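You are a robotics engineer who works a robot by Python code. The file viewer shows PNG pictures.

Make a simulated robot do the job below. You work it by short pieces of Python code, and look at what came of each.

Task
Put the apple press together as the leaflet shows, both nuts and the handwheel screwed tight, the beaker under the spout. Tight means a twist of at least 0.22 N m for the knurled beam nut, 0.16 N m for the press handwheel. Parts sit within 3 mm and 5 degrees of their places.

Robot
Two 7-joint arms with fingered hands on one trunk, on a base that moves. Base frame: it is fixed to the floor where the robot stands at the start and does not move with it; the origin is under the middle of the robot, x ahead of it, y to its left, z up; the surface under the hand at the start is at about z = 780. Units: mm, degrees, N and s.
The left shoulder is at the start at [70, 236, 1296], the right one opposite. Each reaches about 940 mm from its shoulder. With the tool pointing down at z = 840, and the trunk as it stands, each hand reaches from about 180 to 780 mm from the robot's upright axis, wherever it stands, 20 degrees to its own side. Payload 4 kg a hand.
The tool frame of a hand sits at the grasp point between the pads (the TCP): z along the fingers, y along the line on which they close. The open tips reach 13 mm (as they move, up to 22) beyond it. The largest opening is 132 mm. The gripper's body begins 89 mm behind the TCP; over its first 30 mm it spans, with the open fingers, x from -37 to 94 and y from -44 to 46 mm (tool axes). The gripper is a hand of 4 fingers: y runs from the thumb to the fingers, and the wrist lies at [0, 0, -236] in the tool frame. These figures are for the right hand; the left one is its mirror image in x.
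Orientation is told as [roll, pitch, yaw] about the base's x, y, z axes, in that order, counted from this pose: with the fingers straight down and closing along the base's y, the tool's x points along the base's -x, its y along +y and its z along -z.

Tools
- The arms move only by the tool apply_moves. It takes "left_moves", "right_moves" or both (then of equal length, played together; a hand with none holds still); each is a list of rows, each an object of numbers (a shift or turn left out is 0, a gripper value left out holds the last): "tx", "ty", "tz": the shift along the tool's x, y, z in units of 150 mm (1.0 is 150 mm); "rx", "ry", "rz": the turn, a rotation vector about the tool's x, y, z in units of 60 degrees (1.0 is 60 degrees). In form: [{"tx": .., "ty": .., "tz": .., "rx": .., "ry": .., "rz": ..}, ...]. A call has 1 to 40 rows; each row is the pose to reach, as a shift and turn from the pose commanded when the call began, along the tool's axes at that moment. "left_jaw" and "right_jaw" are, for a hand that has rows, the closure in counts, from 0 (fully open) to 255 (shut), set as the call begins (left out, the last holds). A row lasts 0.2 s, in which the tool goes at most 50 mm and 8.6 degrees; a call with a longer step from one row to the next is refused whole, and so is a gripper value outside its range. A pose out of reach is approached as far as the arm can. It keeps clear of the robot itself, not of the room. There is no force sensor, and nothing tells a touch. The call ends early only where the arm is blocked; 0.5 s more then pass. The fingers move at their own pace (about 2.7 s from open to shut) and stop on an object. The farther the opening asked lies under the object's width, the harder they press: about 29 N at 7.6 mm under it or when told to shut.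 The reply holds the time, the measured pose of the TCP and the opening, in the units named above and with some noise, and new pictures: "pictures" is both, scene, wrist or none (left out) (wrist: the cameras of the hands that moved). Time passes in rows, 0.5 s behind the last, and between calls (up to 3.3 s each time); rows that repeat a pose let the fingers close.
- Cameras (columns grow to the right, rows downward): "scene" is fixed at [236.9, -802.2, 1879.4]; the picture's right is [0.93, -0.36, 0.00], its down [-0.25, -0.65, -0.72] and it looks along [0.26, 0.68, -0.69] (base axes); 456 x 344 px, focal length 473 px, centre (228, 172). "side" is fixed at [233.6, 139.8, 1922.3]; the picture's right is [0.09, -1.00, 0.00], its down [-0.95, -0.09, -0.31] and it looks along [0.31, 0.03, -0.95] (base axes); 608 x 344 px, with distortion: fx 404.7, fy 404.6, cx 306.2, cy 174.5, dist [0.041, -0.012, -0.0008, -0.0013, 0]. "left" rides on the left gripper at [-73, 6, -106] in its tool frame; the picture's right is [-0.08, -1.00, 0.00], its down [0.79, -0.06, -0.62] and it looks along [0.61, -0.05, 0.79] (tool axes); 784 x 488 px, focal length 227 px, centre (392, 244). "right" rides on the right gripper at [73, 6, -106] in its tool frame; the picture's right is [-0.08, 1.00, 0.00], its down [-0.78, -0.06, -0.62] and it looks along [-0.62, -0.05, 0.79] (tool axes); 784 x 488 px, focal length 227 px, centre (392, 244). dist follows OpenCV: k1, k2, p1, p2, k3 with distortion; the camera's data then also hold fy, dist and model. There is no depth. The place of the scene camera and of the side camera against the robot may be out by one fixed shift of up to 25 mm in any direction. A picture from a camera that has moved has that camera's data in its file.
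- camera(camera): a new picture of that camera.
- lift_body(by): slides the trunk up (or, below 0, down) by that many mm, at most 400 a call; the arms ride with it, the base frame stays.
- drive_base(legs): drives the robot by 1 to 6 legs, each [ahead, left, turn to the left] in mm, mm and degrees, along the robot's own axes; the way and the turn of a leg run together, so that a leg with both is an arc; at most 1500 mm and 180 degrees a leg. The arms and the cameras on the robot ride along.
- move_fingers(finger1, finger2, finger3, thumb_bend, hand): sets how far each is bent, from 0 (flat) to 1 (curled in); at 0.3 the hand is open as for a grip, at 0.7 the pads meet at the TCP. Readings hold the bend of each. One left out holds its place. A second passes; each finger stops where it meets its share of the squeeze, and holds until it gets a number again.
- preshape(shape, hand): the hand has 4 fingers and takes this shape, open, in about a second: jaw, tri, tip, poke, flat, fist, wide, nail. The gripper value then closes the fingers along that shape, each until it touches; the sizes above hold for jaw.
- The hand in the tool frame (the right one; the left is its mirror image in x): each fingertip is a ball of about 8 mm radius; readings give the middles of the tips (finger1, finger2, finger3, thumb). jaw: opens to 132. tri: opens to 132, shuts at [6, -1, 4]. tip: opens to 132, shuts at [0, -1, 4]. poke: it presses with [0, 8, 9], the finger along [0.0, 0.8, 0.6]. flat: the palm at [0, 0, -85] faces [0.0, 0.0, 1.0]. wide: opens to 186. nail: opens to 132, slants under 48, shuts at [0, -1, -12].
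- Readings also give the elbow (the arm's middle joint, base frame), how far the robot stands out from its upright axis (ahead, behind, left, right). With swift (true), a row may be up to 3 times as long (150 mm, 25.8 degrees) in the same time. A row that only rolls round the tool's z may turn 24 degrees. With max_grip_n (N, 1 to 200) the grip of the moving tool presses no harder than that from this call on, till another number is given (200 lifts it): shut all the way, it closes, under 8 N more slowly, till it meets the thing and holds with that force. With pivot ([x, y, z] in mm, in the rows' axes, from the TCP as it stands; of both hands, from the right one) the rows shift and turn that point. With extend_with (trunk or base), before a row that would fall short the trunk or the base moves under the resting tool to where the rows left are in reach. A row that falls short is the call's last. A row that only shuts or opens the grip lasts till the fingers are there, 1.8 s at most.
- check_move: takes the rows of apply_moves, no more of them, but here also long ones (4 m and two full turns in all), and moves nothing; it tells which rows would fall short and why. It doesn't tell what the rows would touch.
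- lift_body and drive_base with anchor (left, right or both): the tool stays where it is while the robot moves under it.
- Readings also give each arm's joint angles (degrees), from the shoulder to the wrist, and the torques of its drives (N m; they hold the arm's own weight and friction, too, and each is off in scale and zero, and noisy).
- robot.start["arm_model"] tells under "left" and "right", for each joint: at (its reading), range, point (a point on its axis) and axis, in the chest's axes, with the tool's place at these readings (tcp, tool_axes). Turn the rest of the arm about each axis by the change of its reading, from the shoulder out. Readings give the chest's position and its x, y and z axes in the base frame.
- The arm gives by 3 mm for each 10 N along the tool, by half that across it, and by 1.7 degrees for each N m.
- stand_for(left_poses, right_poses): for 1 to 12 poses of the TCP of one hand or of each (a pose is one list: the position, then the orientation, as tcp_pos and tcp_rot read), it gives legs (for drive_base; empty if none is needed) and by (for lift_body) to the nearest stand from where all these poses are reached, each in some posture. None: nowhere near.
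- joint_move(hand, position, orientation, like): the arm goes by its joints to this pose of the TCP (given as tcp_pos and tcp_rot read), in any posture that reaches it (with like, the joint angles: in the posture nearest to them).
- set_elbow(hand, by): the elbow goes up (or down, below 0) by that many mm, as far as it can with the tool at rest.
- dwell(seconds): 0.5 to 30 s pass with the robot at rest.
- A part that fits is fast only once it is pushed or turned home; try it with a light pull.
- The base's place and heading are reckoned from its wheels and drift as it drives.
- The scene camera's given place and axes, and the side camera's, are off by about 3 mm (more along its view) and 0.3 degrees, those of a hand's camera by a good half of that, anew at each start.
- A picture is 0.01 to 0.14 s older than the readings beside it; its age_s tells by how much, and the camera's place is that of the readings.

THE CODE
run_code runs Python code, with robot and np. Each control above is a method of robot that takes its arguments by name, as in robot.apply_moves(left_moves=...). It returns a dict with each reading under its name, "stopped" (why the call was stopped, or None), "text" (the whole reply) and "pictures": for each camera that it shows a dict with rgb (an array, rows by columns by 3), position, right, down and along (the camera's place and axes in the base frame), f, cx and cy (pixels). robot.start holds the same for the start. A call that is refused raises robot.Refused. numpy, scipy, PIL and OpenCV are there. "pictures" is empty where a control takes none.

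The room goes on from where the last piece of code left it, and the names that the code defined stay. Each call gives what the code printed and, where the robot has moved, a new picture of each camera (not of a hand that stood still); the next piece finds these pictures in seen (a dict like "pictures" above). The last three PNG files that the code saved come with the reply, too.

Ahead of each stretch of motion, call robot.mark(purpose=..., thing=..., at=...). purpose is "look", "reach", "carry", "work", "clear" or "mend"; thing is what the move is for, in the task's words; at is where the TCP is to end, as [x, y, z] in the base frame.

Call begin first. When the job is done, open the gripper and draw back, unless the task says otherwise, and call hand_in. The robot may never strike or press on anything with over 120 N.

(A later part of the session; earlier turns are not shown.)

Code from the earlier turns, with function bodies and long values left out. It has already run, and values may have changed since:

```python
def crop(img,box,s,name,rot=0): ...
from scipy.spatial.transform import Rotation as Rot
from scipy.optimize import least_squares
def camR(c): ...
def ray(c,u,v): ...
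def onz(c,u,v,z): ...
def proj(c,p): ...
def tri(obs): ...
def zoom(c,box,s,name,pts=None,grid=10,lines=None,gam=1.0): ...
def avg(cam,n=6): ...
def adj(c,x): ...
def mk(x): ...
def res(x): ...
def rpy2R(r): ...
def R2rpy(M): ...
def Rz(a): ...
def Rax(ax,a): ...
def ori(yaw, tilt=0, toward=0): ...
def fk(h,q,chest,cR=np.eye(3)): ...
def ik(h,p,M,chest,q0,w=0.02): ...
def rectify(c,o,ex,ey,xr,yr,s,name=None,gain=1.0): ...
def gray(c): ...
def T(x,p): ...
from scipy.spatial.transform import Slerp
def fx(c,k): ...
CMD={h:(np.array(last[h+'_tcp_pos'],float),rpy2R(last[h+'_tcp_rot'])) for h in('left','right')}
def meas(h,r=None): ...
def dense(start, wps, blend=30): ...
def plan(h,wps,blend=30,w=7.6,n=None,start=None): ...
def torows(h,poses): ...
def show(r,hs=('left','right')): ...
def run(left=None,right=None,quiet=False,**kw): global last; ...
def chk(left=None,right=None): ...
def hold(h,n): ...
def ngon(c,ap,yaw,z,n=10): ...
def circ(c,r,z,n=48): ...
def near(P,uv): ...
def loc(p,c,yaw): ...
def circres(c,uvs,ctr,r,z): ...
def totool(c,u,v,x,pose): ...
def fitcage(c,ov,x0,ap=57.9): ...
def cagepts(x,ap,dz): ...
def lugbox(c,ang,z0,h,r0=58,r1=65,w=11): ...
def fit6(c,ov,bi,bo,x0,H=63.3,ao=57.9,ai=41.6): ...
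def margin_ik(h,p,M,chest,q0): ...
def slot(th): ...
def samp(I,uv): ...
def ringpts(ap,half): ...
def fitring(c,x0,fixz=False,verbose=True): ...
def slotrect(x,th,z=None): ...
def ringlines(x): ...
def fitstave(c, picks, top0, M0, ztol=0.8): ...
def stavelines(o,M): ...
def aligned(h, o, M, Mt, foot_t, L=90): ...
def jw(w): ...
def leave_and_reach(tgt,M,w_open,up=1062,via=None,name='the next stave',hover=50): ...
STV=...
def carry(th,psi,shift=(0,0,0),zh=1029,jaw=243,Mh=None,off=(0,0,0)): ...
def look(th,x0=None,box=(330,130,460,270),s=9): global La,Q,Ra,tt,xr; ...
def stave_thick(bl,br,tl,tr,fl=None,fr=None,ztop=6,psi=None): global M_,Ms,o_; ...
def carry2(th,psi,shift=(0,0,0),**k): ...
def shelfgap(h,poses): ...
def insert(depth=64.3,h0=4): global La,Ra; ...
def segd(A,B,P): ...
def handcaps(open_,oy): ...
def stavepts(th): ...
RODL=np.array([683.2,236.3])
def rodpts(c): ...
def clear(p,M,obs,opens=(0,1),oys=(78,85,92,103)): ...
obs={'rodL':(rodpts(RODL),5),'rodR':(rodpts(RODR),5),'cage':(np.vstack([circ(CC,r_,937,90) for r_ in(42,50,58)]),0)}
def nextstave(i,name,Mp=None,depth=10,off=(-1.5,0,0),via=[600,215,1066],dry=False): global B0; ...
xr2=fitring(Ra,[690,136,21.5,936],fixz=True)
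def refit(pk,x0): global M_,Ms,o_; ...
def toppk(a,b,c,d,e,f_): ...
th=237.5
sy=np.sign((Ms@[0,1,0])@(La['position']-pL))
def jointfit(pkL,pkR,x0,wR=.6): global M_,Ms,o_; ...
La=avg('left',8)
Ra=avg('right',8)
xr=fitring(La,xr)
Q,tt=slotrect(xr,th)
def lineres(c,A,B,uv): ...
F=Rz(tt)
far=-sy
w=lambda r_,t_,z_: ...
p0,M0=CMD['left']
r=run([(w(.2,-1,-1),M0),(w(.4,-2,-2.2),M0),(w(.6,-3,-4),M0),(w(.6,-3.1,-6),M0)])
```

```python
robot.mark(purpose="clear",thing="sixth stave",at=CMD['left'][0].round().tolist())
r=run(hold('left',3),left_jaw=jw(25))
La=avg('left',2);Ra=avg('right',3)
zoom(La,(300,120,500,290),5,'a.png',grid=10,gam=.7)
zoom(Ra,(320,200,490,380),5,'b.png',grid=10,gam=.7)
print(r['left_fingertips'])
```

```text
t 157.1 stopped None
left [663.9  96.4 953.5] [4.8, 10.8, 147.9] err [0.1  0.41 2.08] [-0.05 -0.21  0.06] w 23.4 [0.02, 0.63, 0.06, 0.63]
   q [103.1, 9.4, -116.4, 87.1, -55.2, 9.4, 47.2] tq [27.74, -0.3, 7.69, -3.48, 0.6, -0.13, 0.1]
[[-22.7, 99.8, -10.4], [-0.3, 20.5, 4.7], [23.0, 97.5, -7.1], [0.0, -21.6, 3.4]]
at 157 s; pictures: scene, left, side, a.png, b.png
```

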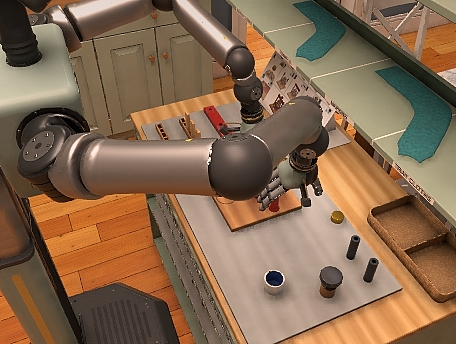

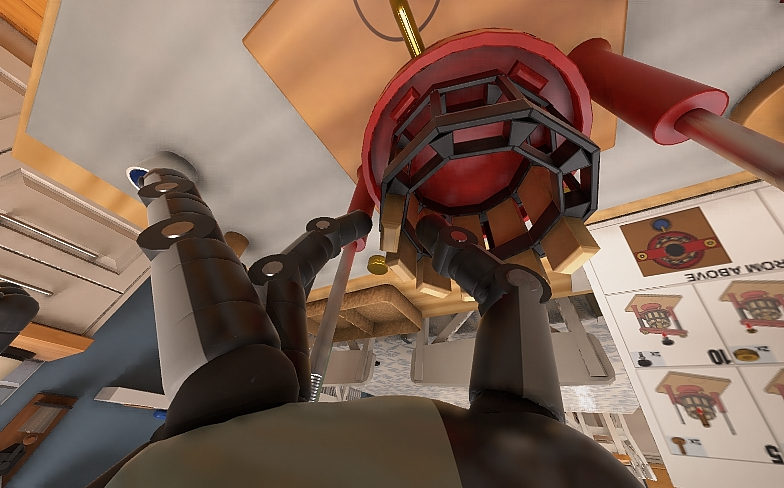

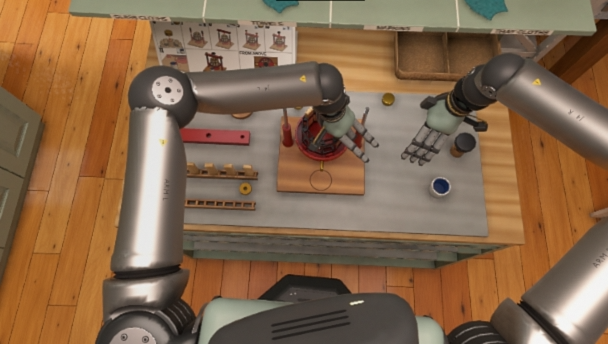

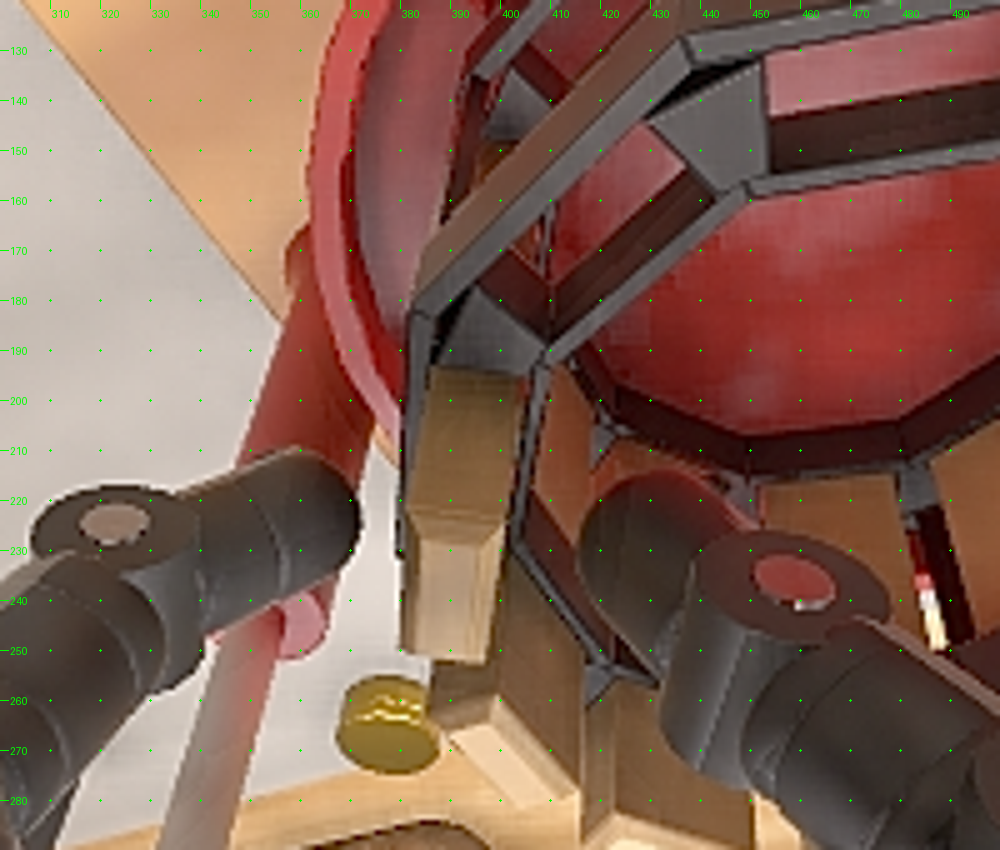

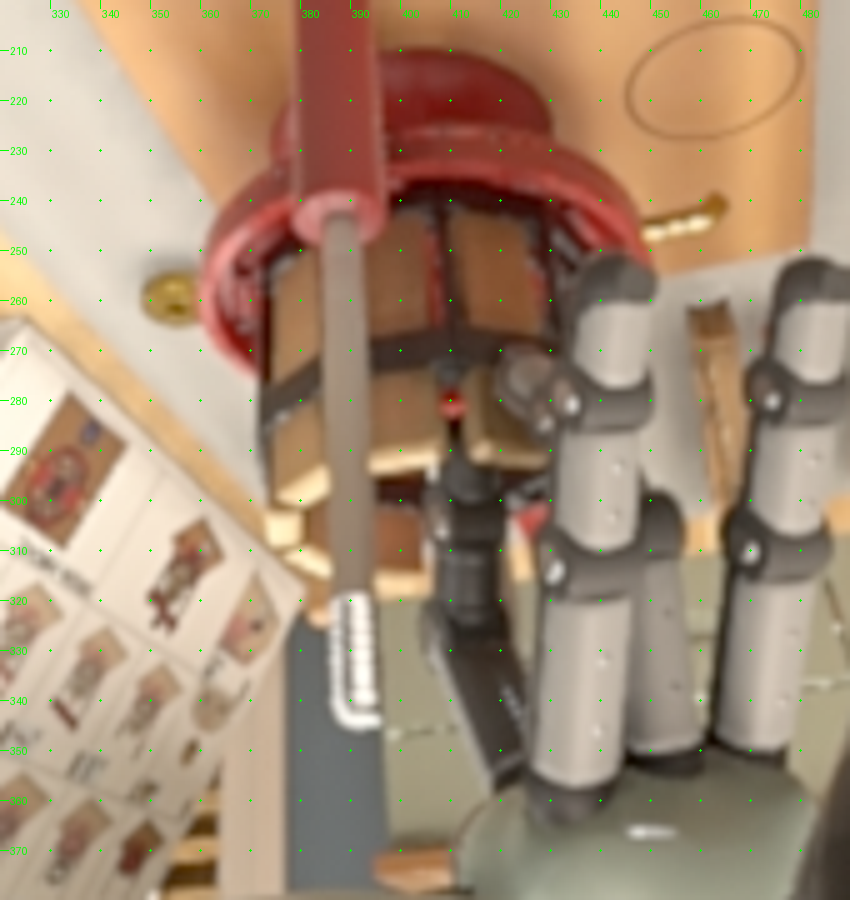

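```python
obs['s237']=(stavepts(237),0)
th=93.3
sp=slot(th)
for tau in (20,25,28,33):
    for zt in (985,975,968):
        M=ori(th+90,tau,th-90)@Rax([1,0,0],-2)
        p=np.r_[sp[:2],zt-7.5]-M@[0,0,4]
        c=clear(p,M,obs)
        print(tau,zt,{k:v[:3] for k,v in c.items() if v[0]<8})
print(RODL, [o[1] for o in obs.values()])
print(R2rpy(ori(th+90,33,th-90)), R2rpy(ori(92.7,33,-87.3)))
```

```text
20 985 {'rodL': (np.float64(-2.4), 'th1', 1), 's237': (np.float64(5.1), 'f-230', 0)}
20 975 {'rodL': (np.float64(-2.4), 'th1', 1), 's237': (np.float64(-3.1), 'f-230', 1)}
20 968 {'rodL': (np.float64(-2.4), 'th1', 1), 's-87': (np.float64(6.7), 'f-230', 1), 's-51': (np.float64(4.0), 'f230', 0), 's237': (np.float64(-6.5), 'f-230', 0)}
25 985 {'rodL': (np.float64(0.2), 'th1', 1), 's237': (np.float64(3.9), 'f-230', 0)}
25 975 {'rodL': (np.float64(0.2), 'th1', 1), 's-87': (np.float64(7.8), 'f-230', 0), 's237': (np.float64(-4.6), 'f-230', 0)}
25 968 {'rodL': (np.float64(0.2), 'th1', 1), 's-87': (np.float64(6.8), 'f-230', 1), 's-51': (np.float64(5.7), 'f230', 1), 's237': (np.float64(-8.2), 'f-230', 0)}
28 985 {'rodL': (np.float64(1.5), 'th1', 1), 's237': (np.float64(3.1), 'f-230', 1)}
28 975 {'rodL': (np.float64(1.5), 'th1', 1), 's-87': (np.float64(7.5), 'f-230', 0), 's237': (np.float64(-5.1), 'f-230', 0)}
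28 968 {'rodL': (np.float64(1.5), 'th1', 1), 'cage': (np.float64(7.6), 'f-230', 1), 's-87': (np.float64(6.9), 'f-230', 1), 's-51': (np.float64(6.7), 'f230', 0), 's237': (np.float64(-8.3), 'f-230', 1)}
33 985 {'rodL': (np.float64(3.5), 'th1', 1), 's237': (np.float64(1.1), 'f-230', 0)}
33 975 {'rodL': (np.float64(3.5), 'th1', 1), 's-87': (np.float64(7.0), 'f-230', 1), 's237': (np.float64(-5.4), 'f-230', 1)}
33 968 {'rodL': (np.float64(3.5), 'th1', 1), 'cage': (np.float64(6.0), 'f-230', 0), 's-87': (np.float64(6.7), 'f-230', 1), 's237': (np.float64(-8.0), 'f-230', 0)}
[683.2 236.3] [5, 5, 0, 1, 1, 1, 1, 1, 0]
[   0.    33.  -176.7] [ 0.  33.  92.7]
at 157 s; pictures: none, as the robot has not moved
```

```python
Mp=ori(92.7,33,-87.3)
p0,M0=CMD['left'];t=np.r_[STV[1],883-7.5]-Mp@[0,0,4]+[-2,0,0]
sl=Slerp([0,1],Rot.from_matrix([M0,Mp]))
pl=plan('left',[(p0+[0,0,25],M0,16),(np.r_[p0[:2]+[-10,5],1040],M0),([590,215,1066],sl(.45).as_matrix()),(t+[4,-8,110],Mp),(t+[0,0,45],Mp),(t,Mp,16)],blend=30)
g=shelfgap('left',pl);c=robot.check_move(left_moves=torows('left',pl))['text'];print(len(pl),g,c[:300])
mins={}
for p,M in pl[2:]:
    for k,v in clear(p,M,obs,opens=(1,),oys=(100,)).items():
        mins[k]=min(mins.get(k,999),v[0])
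print(mins)
if g>8 and c.startswith('every') and min(mins.values())>3:
    robot.mark(purpose="reach",thing="seventh stave",at=t.round().tolist())
    r=run(pl)
    B0=avg('left',3);zoom(B0,(330,100,460,290),6,'a.png',grid=10,gam=.7)
    zoom(avg('right',3),(340,220,470,360),6,'b.png',grid=10,gam=.7)
```

```text
20 119.4 every row is in reach
left fingertips at the last pose, as now bent (base frame): [[465.0, 511.0, 875.0], [546.0, 488.0, 875.0], [470.0, 471.0, 897.0], [588.0, 490.0, 876.0]]
{'rodL': np.float64(50.9), 'rodR': np.float64(47.8), 'cage': np.float64(49.5), 's-87': np.float64(30.8), 's-51': np.float64(43.9), 's-15': np.float64(57.8), 's21': np.float64(68.1), 's57': np.float64(69.0), 's237': np.float64(27.2)}
t 161.8 stopped None
left [566.7 493.6 878.8] [-0.1, 33.0, 92.6] err [ 0.8   2.02 -0.05] [ 0.   -0.08 -0.05] w 23.7 [0.01, 0.63, 0.07, 0.63]
   q [97.4, 70.8, -126.7, 91.4, -45.4, 31.7, -62.8] tq [17.71, -3.63, 7.38, -1.21, 0.58, 0.26, 0.14]
at 162 s; pictures: scene, left, side, a.png, b.png
```

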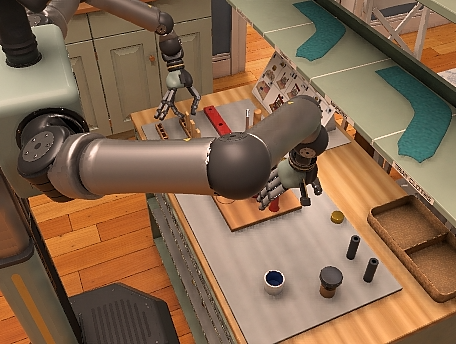

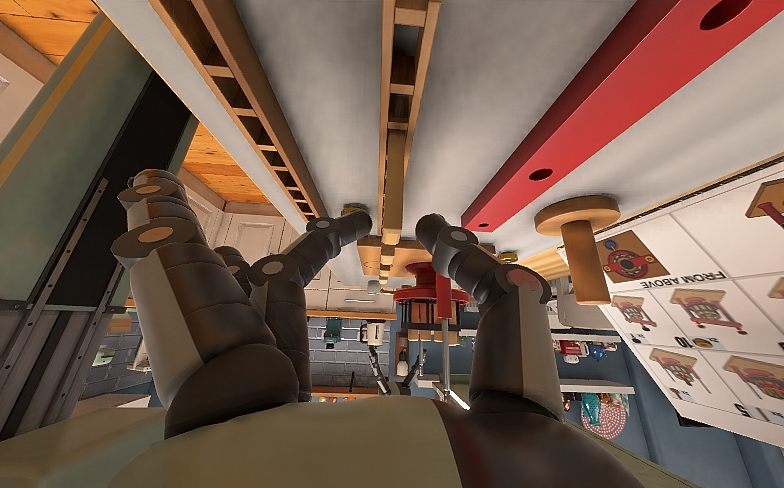

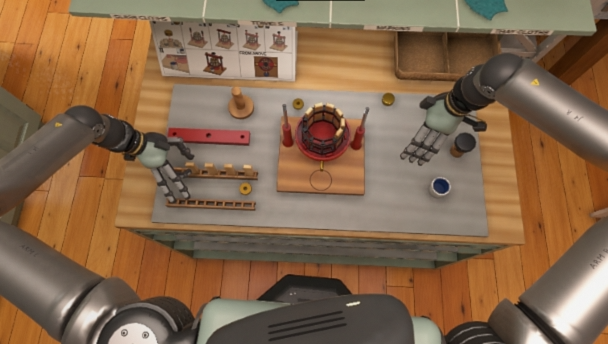

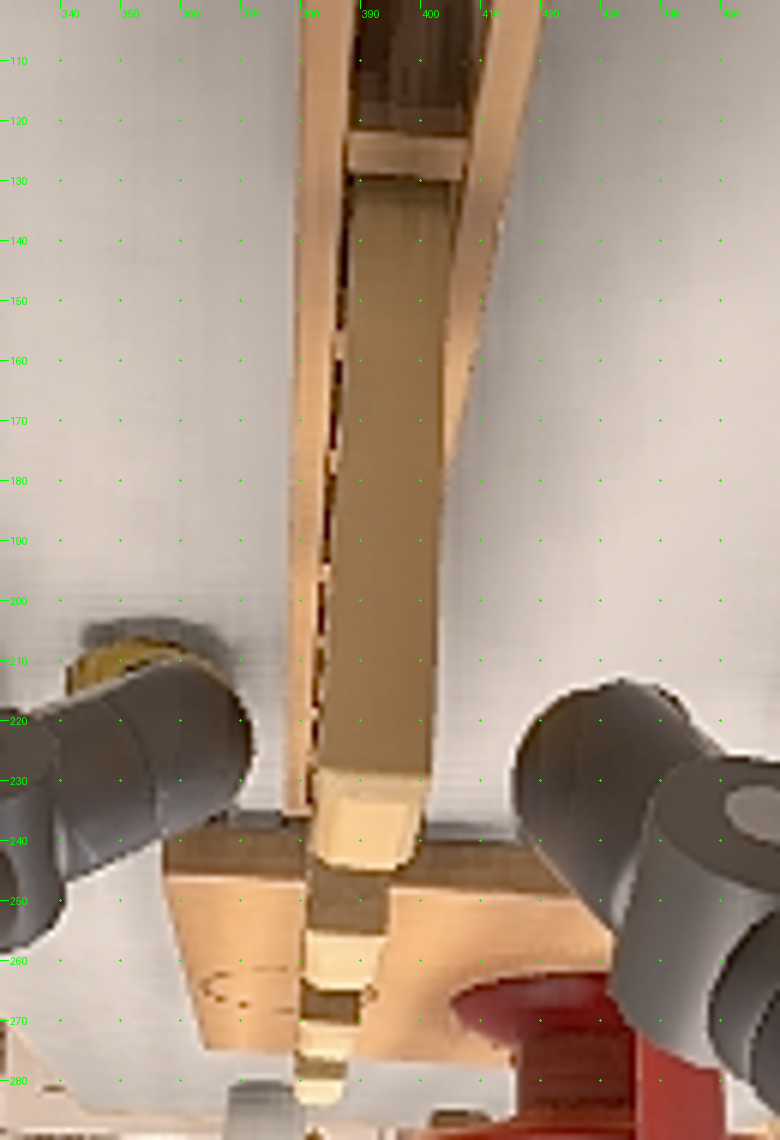

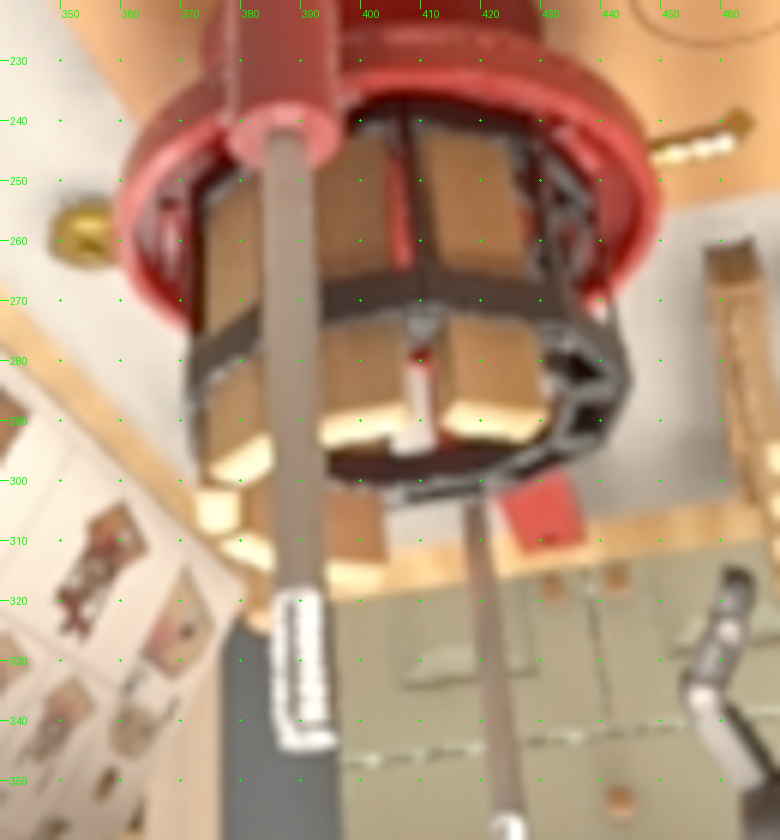

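```python
zoom(B0,(370,220,410,290),14,'a.png',grid=5,gam=.9)
pL,ML=meas('left')
def rowfit(c,picks,x0):
    def pose(x): return x[:3],Rot.from_rotvec(np.radians(x[3:6])).as_matrix()@Rz(2.6)
    def f(x):
        o,M=pose(x);return np.r_[np.concatenate([(proj(c,M@np.array(p,float)+o)[0]-uv)/.35 for p,uv in picks]),x[3:6]/.6]
    s_=least_squares(f,np.r_[x0,0,0,0]);print(s_.x,(s_.fun[:-3]*.35).round(1));return pose(s_.x)
pk=[((-5,11,-2),(382.8,228.3)),((5,11,-2),(401.8,229)),((0,-9,0),(390,244.8)),
    ((-5,11-52,-2),(381,255.3)),((5,11-52,-2),(394.6,255.9)),((0,-9-52,0),(386.5,264.8)),
    ((-5,11-104,-2),(379.7,269.8)),((5,11-104,-2),(390,270.2)),((0,-9-104,0),(384.2,276)),
    ((-5,11-156,-2),(379,279.2)),((5,11-156,-2),(387.4,279.5)),((0,-9-156,0),(383,284.2))]
o,M=rowfit(B0,pk,np.r_[STV[1],882])
tips=pL+ML@[0,-.5,4];print('tips rel top',M.T@(tips-o))
```

```text
[566.2  491.32 884.07   0.14   0.31  -0.05] [ 0.  -0.1  0.1  0.3  0.  -0.3 -0.2 -0.1 -0.2  0.  -0.2 -0.3  0.1  0.2  0.2  0.3 -0.   0.2  0.1  0.1  0.2  0.2 -0.2 -0.4]
tips rel top [ 1.15  0.06 -8.62]
at 162 s; pictures: a.png
```

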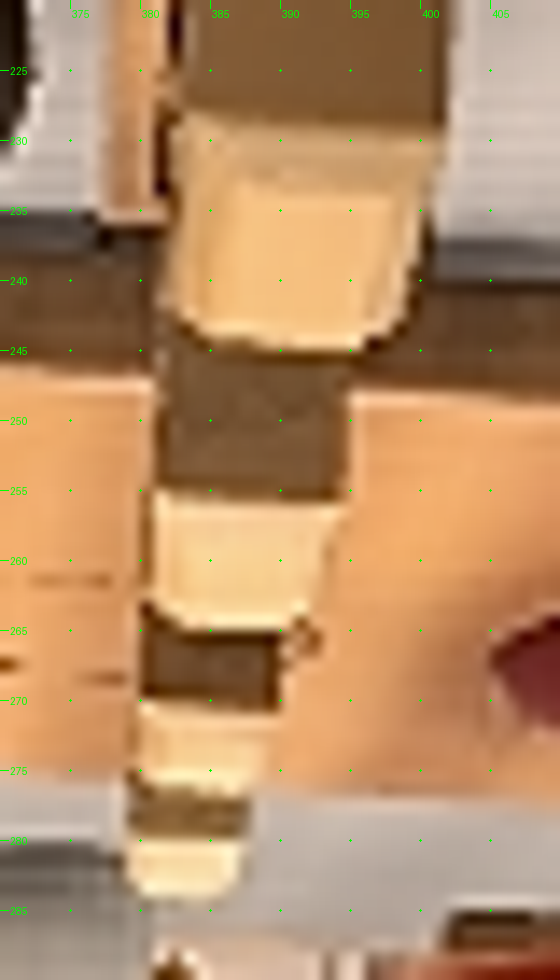

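```python
def camframe(c): return np.c_[c['right'],c['down'],c['along']]
Cc=camframe(B0);top_c=Cc.T@(o-B0['position']);M_c=Cc.T@M
th=93.3;sp=slot(th);es=Rz(th)@[0,-1,0];er=Rz(th)@[1,0,0]
Lean=Rax(np.cross([0,0,1],es),7)
Mh=Lean@ori(th+90,33,th-90)@Rax([1,0,0],-2)
e=np.r_[689.3,137.8,0]+49.3*er-0.8*es+[0,0,1034]-Mh@[0,-1.5,4]
p0,M0=CMD['left'];p0=p0+[-.9,0,0]
sl=Slerp([0,1],Rot.from_matrix([M0,Mh]))
pl=plan('left',[(p0+[0,0,25],M0,14),(np.r_[p0[:2],1000],M0),([600,215,1072],sl(.65).as_matrix()),(np.r_[e[:2],1070],Mh),(e,Mh,16)],blend=35,start=(p0,M0))
print(len(pl),shelfgap('left',pl),robot.check_move(left_moves=torows('left',pl))['text'][:200],e,R2rpy(Mh))
mins={}
for p,M_1 in pl:
    for k,v in clear(p,M_1,obs,opens=(0,)).items(): mins[k]=min(mins.get(k,999),v[0])
print(mins)
r=run([(p0,M0)]*3,left_jaw=243,max_grip_n=15,quiet=True);print('grip',r['left_width'],r['left_fingertips'])
B1=avg('left',2)
if 4<r['left_width']<13 and min(mins.values())>3:
    robot.mark(purpose="carry",thing="seventh stave into the cage",at=[round(sp[0]),round(sp[1]),985])
    r=run(pl);print(r['left_fingertips'])
    look(th,box=(340,110,460,260),s=7)
```

```text
21 139.3 every row is in reach
left fingertips at the last pose, as now bent (base frame): [[662.0, 81.0, 1041.0], [687.0, 165.0, 1034.0], [706.0, 91.0, 1056.0], [685.0, 207.0, 1033.0]] [ 683.97  185.51 1037.64] [   2.    26.  -176.7]
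{'rodL': np.float64(15.3), 'rodR': np.float64(40.7), 'cage': np.float64(80.8), 's-87': np.float64(57.9), 's-51': np.float64(68.0), 's-15': np.float64(77.8), 's21': np.float64(74.0), 's57': np.float64(64.6), 's237': np.float64(56.3)}
grip 7.5 [[-22.7, 82.7, 0.8], [0.3, 10.1, 5.5], [23.7, 87.2, -0.6], [-0.1, -13.9, 3.0]]
t 169.9 stopped None
left [ 684.6  186.1 1037.1] [1.8, 25.9, -176.9] err [ 0.63  0.59 -0.54] [ 0.17  0.11 -0.11] w 7.4 [0.18, 0.69, 0.21, 0.67]
   q [108.4, 21.0, -107.9, 105.4, -71.3, -12.4, 86.2] tq [25.82, -1.08, 7.91, -4.0, 0.4, -0.41, 0.09]
[[-22.9, 86.8, -0.1], [0.3, 9.8, 5.4], [23.0, 83.7, -0.1], [-0.1, -13.9, 3.0]]
ring [687.65 138.64  21.03 938.64] score 58.3
slot [685.04 187.87 938.64] 93.0341075226466
at 170 s; pictures: scene, left, side, a.png, b.png
```

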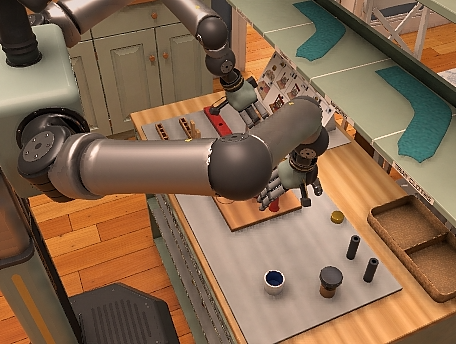

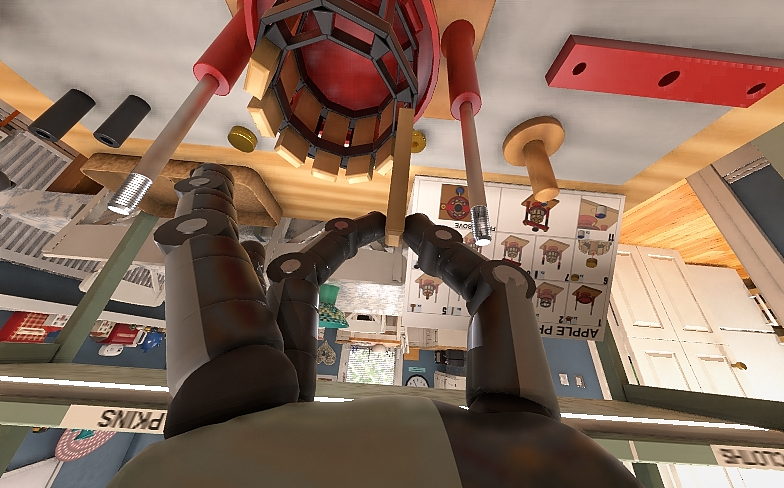

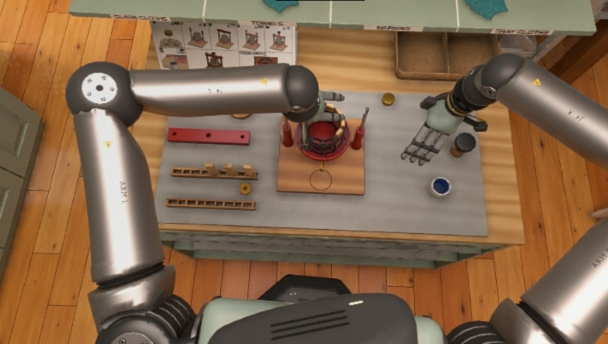

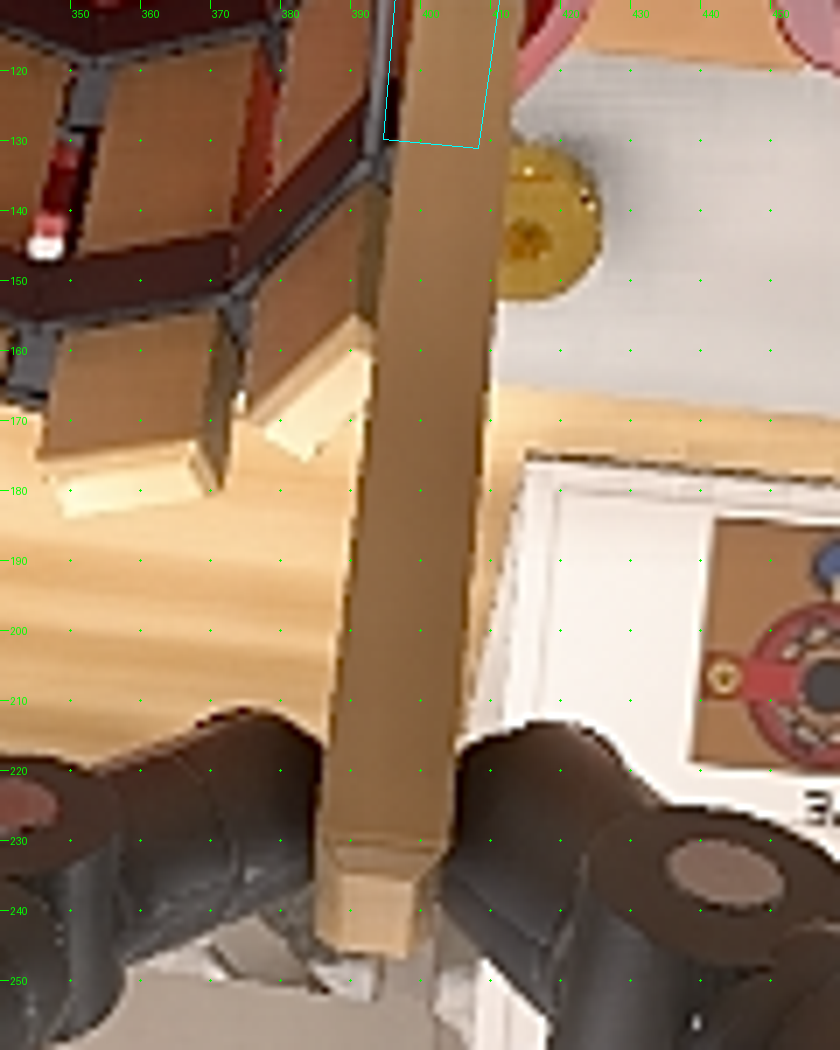

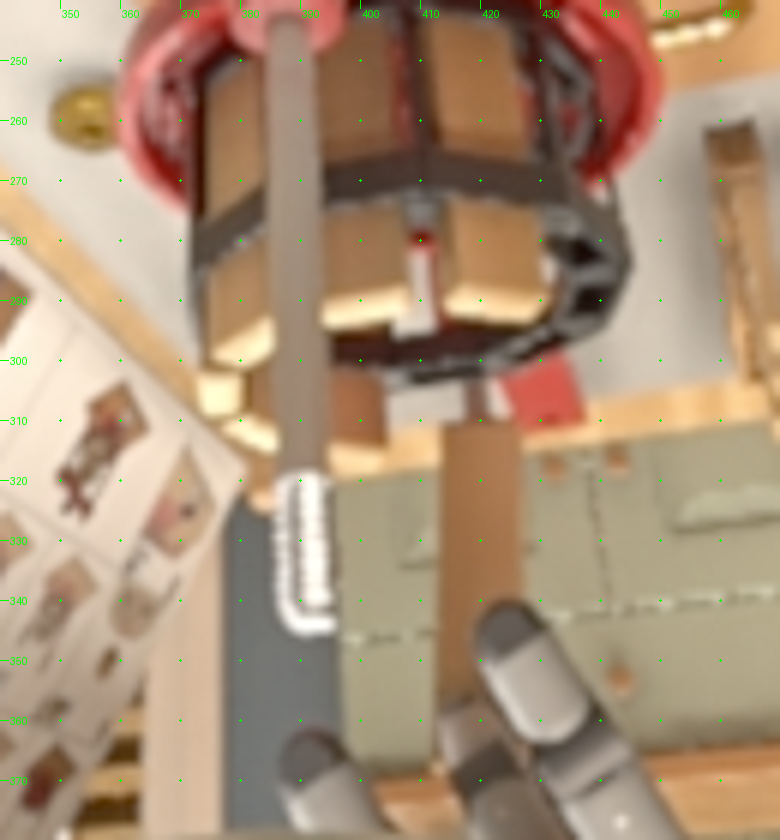

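```python
zoom(La,(370,70,440,140),12,'a.png',grid=5,gam=.7,lines=[Q])
zoom(La,(375,215,415,255),16,'b.png',grid=5,gam=.7)
zoom(La,(230,0,450,190),4.5,'c.png',grid=20,gam=.7,lines=ringlines(xr))
```

```text
at 170 s; pictures: a.png, b.png, c.png
```

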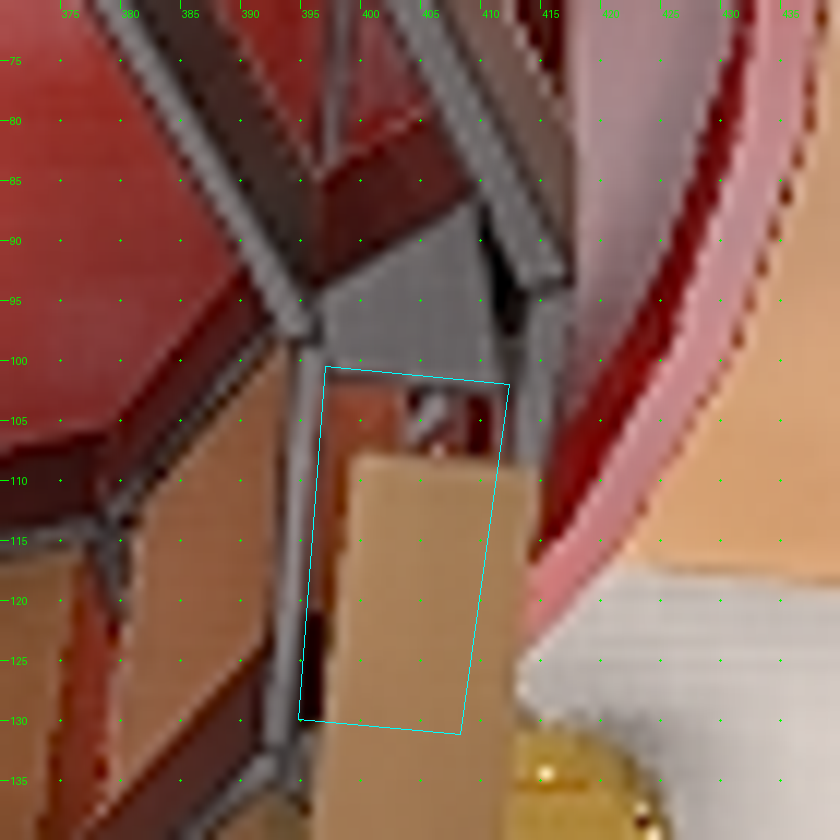

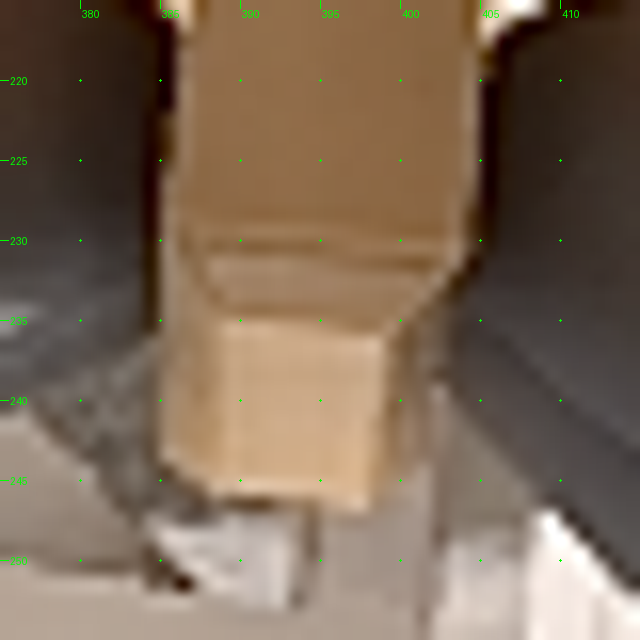

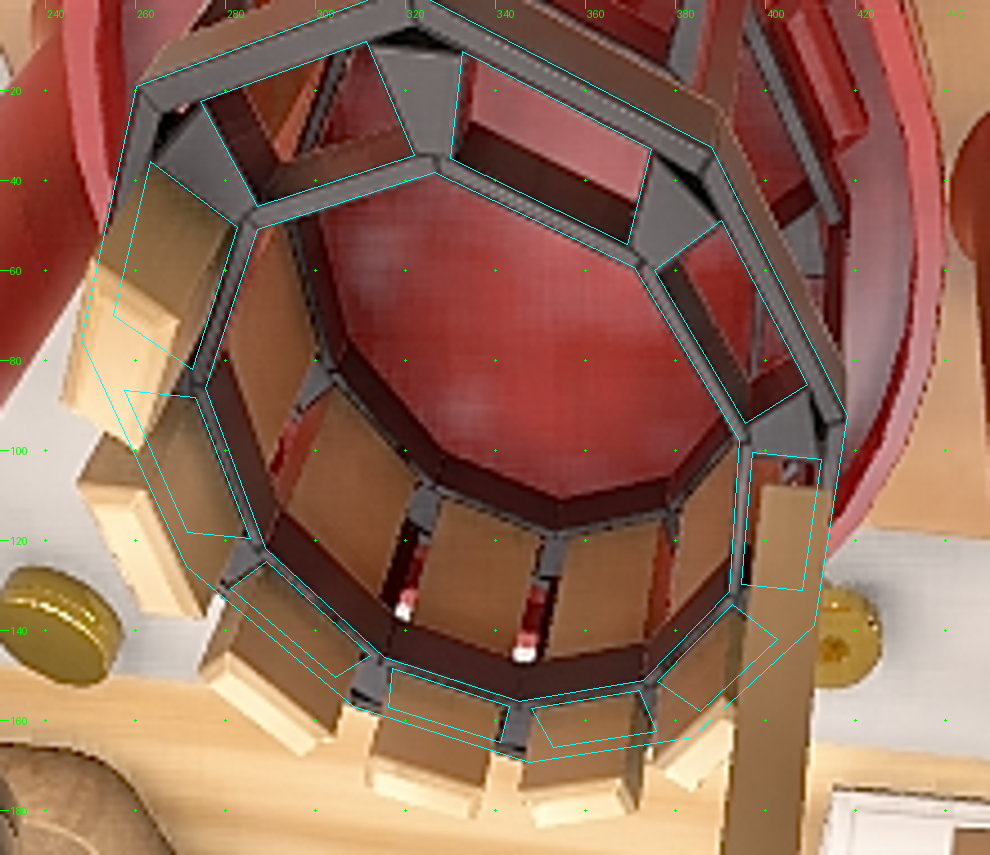

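```python
Ms=Rz(tt);pL,ML=meas('left');ctr=Q[:4].mean(0)
sxx=np.sign((Ms@[1,0,0])@La['right']);sy=np.sign((Ms@[0,1,0])@(La['position']-pL));print(sxx,sy)
Cn=camframe(La);top_pr=La['position']+Cn@top_c;M_pr=Cn@M_c
print('prior top',top_pr,'prior axis',M_pr[:,2])
def fitL(c,bl,br,tl,tr,face,Lfix=None,prior=None):
    def f(x):
        M=Rot.from_rotvec(np.radians(x[3:6])).as_matrix()@Ms;L=x[6]
        pk=[((-5*sxx,11*sy,-L),bl),((5*sxx,11*sy,-L),br),((-5*sxx,11*sy,-2),tl),((5*sxx,11*sy,-2),tr)]+list(zip([(-3*sxx,9*sy,0),(3*sxx,9*sy,0),(-3*sxx,-9*sy,0),(3*sxx,-9*sy,0)],face))
        r_=[(proj(c,M@np.array(p,float)+x[:3])[0]-uv)/.4 for p,uv in pk]
        r_.append([(L-(Lfix or 89))/(.01 if Lfix else 5)])
        if prior is not None: r_.append([(Ms@[0,1,0])@(x[:3]-prior)/.5])
        return np.concatenate(r_)
    s_=least_squares(f,np.r_[pL+[0,0,5],0,0,0,89]);x=s_.x;M=Rot.from_rotvec(np.radians(x[3:6])).as_matrix()@Ms
    print(x,'rms %.2f'%(np.sqrt(np.mean(s_.fun[:16]**2))*.4),'N',Rz(-tt)@(x[:3]+M@[0,11*sy,-x[6]]-ctr))
    return x[:3],M,x[6]
args=((399.2,107.8),(414.9,108.9),(386.2,230.3),(404.3,231.6),[(388.5,234.9),(399.2,235.7),(388,245.8),(398,246.8)])
for Lf in (88,90): fitL(La,*args,Lfix=Lf)
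o_,M_,Lb=fitL(La,*args,prior=top_pr)
x2=fitring(Ra,xr2);dd=np.r_[x2[:2]-xr[:2],x2[3]-xr[3]]
def boxlines(o,M,L):
    return [np.array([[-5,-11,-2],[-5,-11,-L],[-5,11,-L],[-5,11,-2]])@M.T+o]
zoom(Ra,(390,285,450,350),13,'a.png',grid=5,gam=.8,lines=boxlines(o_+dd,M_,Lb)+[slotrect(x2,th)[0]])
zoom(Ra,(390,285,450,350),13,'b.png',grid=5,gam=.8)
```

```text
1.0 1.0
prior top [ 686.72  185.57 1043.3 ] prior axis [0.13 0.04 0.99]
[ 688.    187.25 1043.59    1.2     7.39    0.9    88.  ] rms 0.36 N [ 1.38 19.2  19.1 ]
[ 689.38  187.37 1042.9     1.23    6.93    0.9    90.  ] rms 0.34 N [ 1.5  17.37 16.24]
[ 686.86  187.15 1044.21    1.21    7.24    0.9    87.31] rms 0.37 N [ 1.32 20.03 20.34]
ring [688.52 131.19  22.98 941.2 ] score 9.4
at 170 s; pictures: a.png, b.png
```

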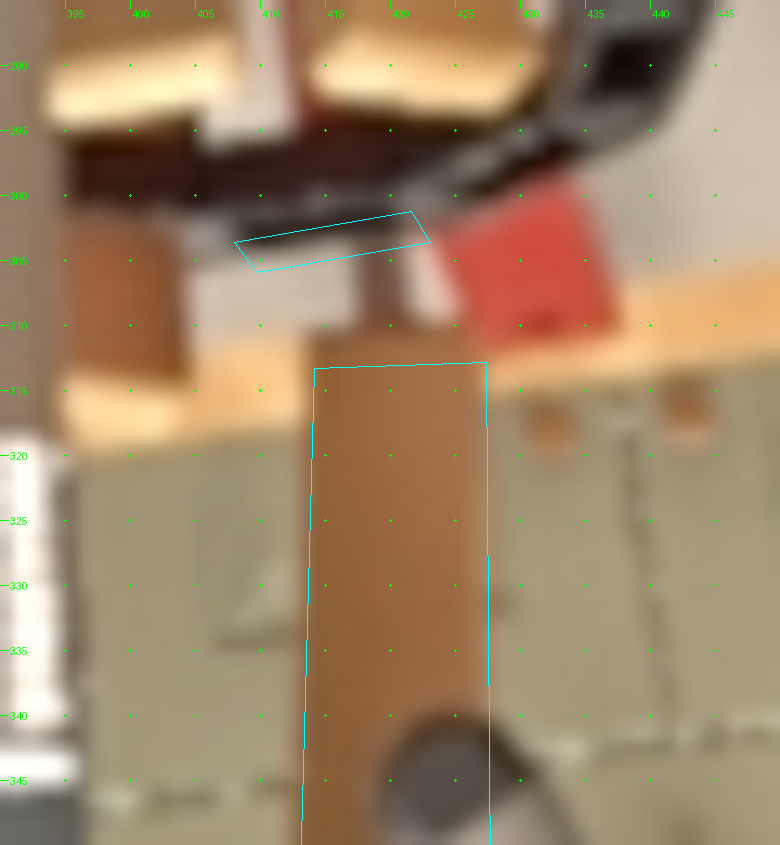

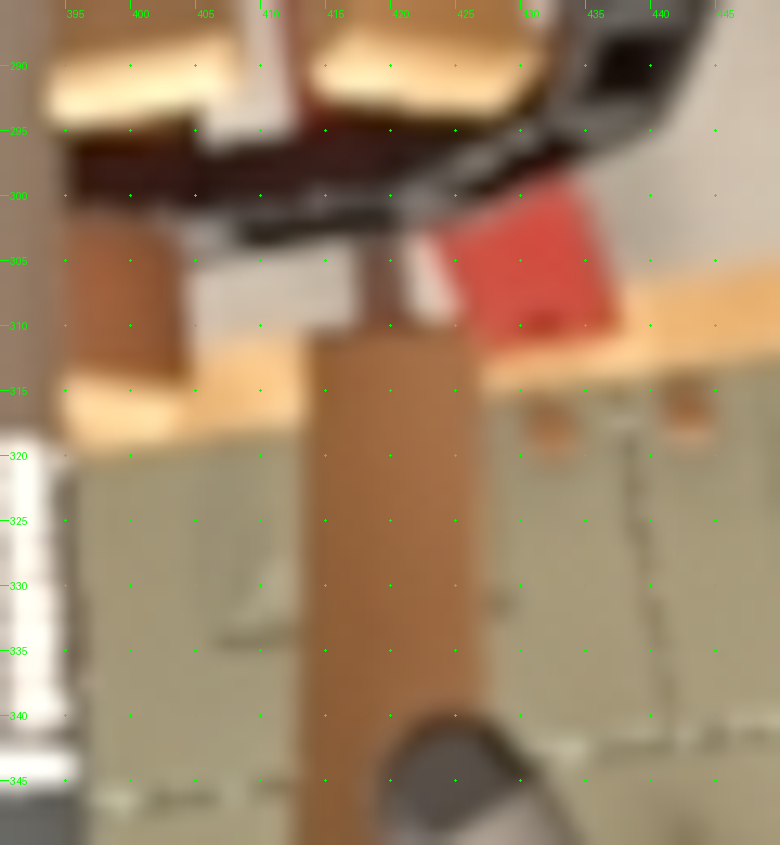

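```python
o_,M_,Lb=fitL(La,*args,Lfix=88.8)
def rayplan(o,M,L,Mt,sN,hN,rad=0):
    # pose with stave axes Mt whose near foot edge lies on the line of sight through the slot point sN, hN above the ring
    p0,M0=CMD['left'];pm,_=meas('left');D=Mt@M.T;N=o+M@[0,11*sy,-L]
    u=D@(N-La['position']);u/=np.linalg.norm(u)
    P=Q[:4].mean(0)+Rz(tt)@[rad,-sy*sN,0];Nt=P+u*(hN/u[2])
    return p0+(Nt-(pm+D@(N-pm))),D@M0,u
es=Rz(tt)@[0,-sy,0]
Mt=Rax(np.cross([0,0,1],es),7.2)@Rz(tt+.4)
p1,M1,u=rayplan(o_,M_,Lb,Mt,-9.5,7.0);print(p1-CMD['left'][0],Rz(-tt)@u)
r=run(plan('left',[(p1,M1,7)])+[(p1,M1)])
look(th,x0=xr,box=(370,80,440,150),s=12)
```

```text
[ 688.56  187.3  1043.31    1.21    7.21    0.9    88.8 ] rms 0.35 N [ 1.43 18.47 17.95]
[  4.48   0.86 -10.91] [ 0.01 -0.54 -0.84]
t 170.8 stopped None
left [ 689.6  187.8 1027. ] [3.8, 25.8, -176.5] err [1.15 1.43 0.27] [-0.03  0.12 -0.19] w 7.5 [0.2, 0.69, 0.22, 0.67]
   q [107.6, 22.5, -109.1, 105.2, -68.0, -13.1, 84.4] tq [25.18, -0.98, 8.52, -3.31, 0.48, -0.38, 0.08]
ring [687.88 138.7   21.16 937.44] score 59.1
slot [685.17 187.92 937.44] 93.16026773493343
at 171 s; pictures: scene, left, side, a.png, b.png
```

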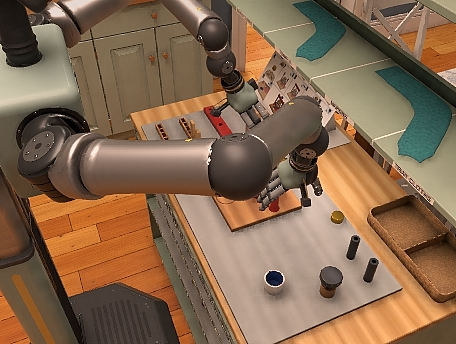

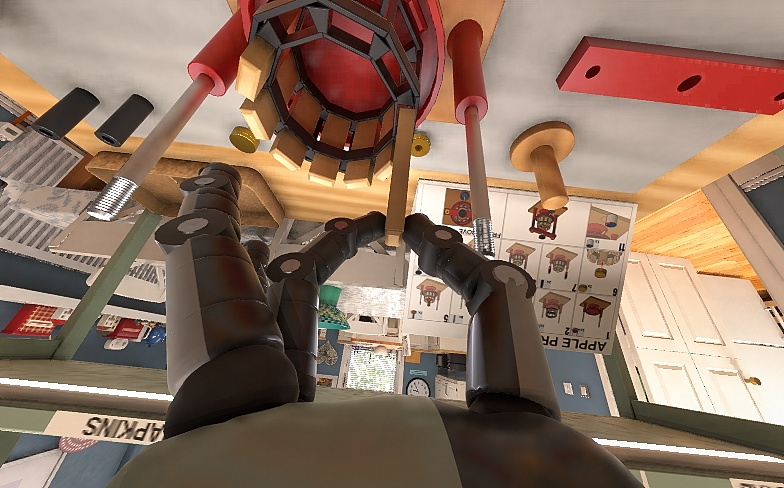

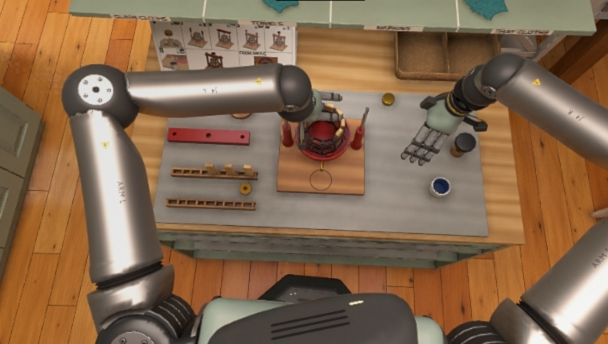

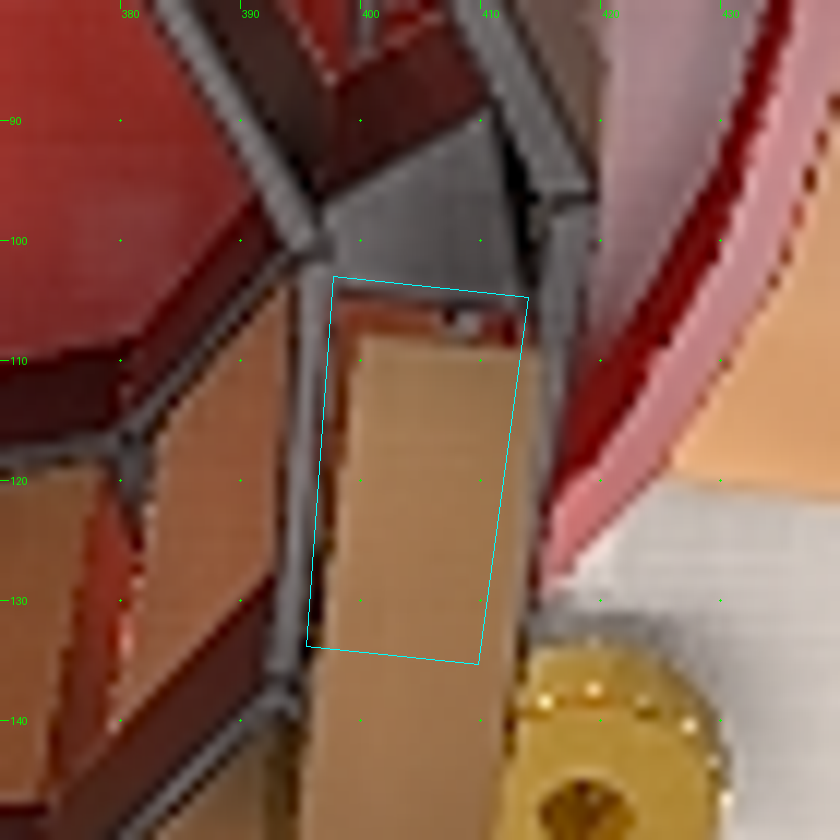

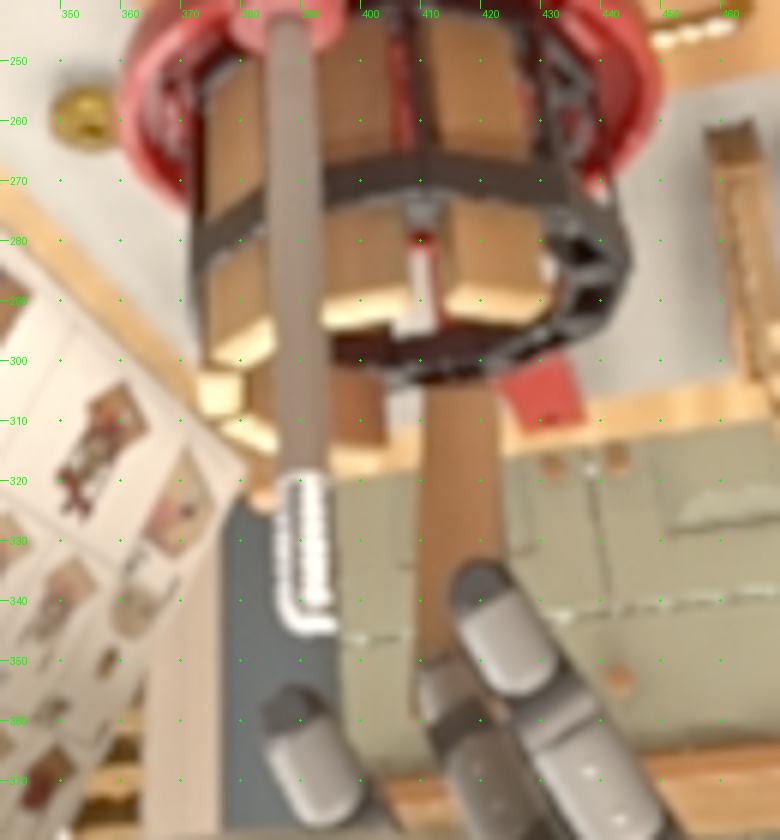

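```python
Ms=Rz(tt);pL,ML=meas('left');ctr=Q[:4].mean(0)
args=((399.5,107.9),(415.2,109.0))+args[2:]
o_,M_,Lb=fitL(La,*args,Lfix=88.8)
es=Rz(tt)@[0,-sy,0]
Mt=Rax(np.cross([0,0,1],es),7.2)@Rz(tt+.3)
pa,Ma,u=rayplan(o_,M_,Lb,Mt,-9.5,5.0,rad=.1)
pb,Mb,u=rayplan(o_,M_,Lb,Mt,-9.5,-.3,rad=.1)
Mt2=Rax(np.cross([0,0,1],es),4)@Rz(tt+.3)
pc,Mc=aligned('left',o_,M_,Mt2,ctr+.6*es+[0,0,-8],L=Lb)
pd,Md=aligned('left',o_,M_,Rz(tt+.3),ctr+.3*es+[0,0,-16],L=Lb)
print(pa-CMD['left'][0],pb-pa,pc-pb,pd-pc)
for p,M in((pc,Mc),(pd,Md),(pd+[0,0,-20],Md)): print(p,{k:v[:3] for k,v in clear(p,M,obs).items() if v[0]<8})
r=run([(pa,Ma),(pa,Ma),((pa+pb)/2,Ma),(pb,Mb),((pb+pc)/2,Slerp([0,1],Rot.from_matrix([Mb,Mc]))(.5).as_matrix()),(pc,Mc)])
La1=La;La=avg('left',3);Ra=avg('right',3)
zoom(La,(360,90,450,260),6,'a.png',grid=10,gam=.7);zoom(Ra,(380,270,460,370),9,'b.png',grid=10,gam=.8);print(r['left_fingertips'])
```

```text
[ 694.17  189.69 1031.01   -0.38    7.41    0.22   88.8 ] rms 0.35 N [ 1.25 13.29  6.93]
[ 0.31 -1.14 -1.87] [ 3.41  0.23 -5.3 ] [-5.69 -0.47 -6.09] [-6.18 -0.34 -8.08]
[ 686.48  184.98 1013.47] {'rodL': (np.float64(0.5), 'th1', 1)}
[ 680.31  184.64 1005.39] {'rodL': (np.float64(7.1), 'th1', 1)}
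[680.31 184.64 985.39] {'rodL': (np.float64(7.1), 'th1', 1), 's237': (np.float64(4.6), 'f-230', 0)}
t 172.5 stopped None
left [ 686.2  183.9 1012.1] [3.8, 29.4, -176.4] err [-0.28 -1.08 -1.37] [ 0.02 -0.05 -0.16] w 7.5 [0.21, 0.69, 0.22, 0.67]
   q [106.0, 21.9, -110.4, 107.8, -67.0, -19.6, 86.9] tq [25.63, -1.09, 7.74, -3.01, 0.59, -0.55, 0.03]
[[-22.7, 83.8, 1.0], [0.3, 9.8, 5.4], [23.2, 81.6, 1.3], [-0.1, -13.9, 3.0]]
at 172 s; pictures: scene, left, side, a.png, b.png
```

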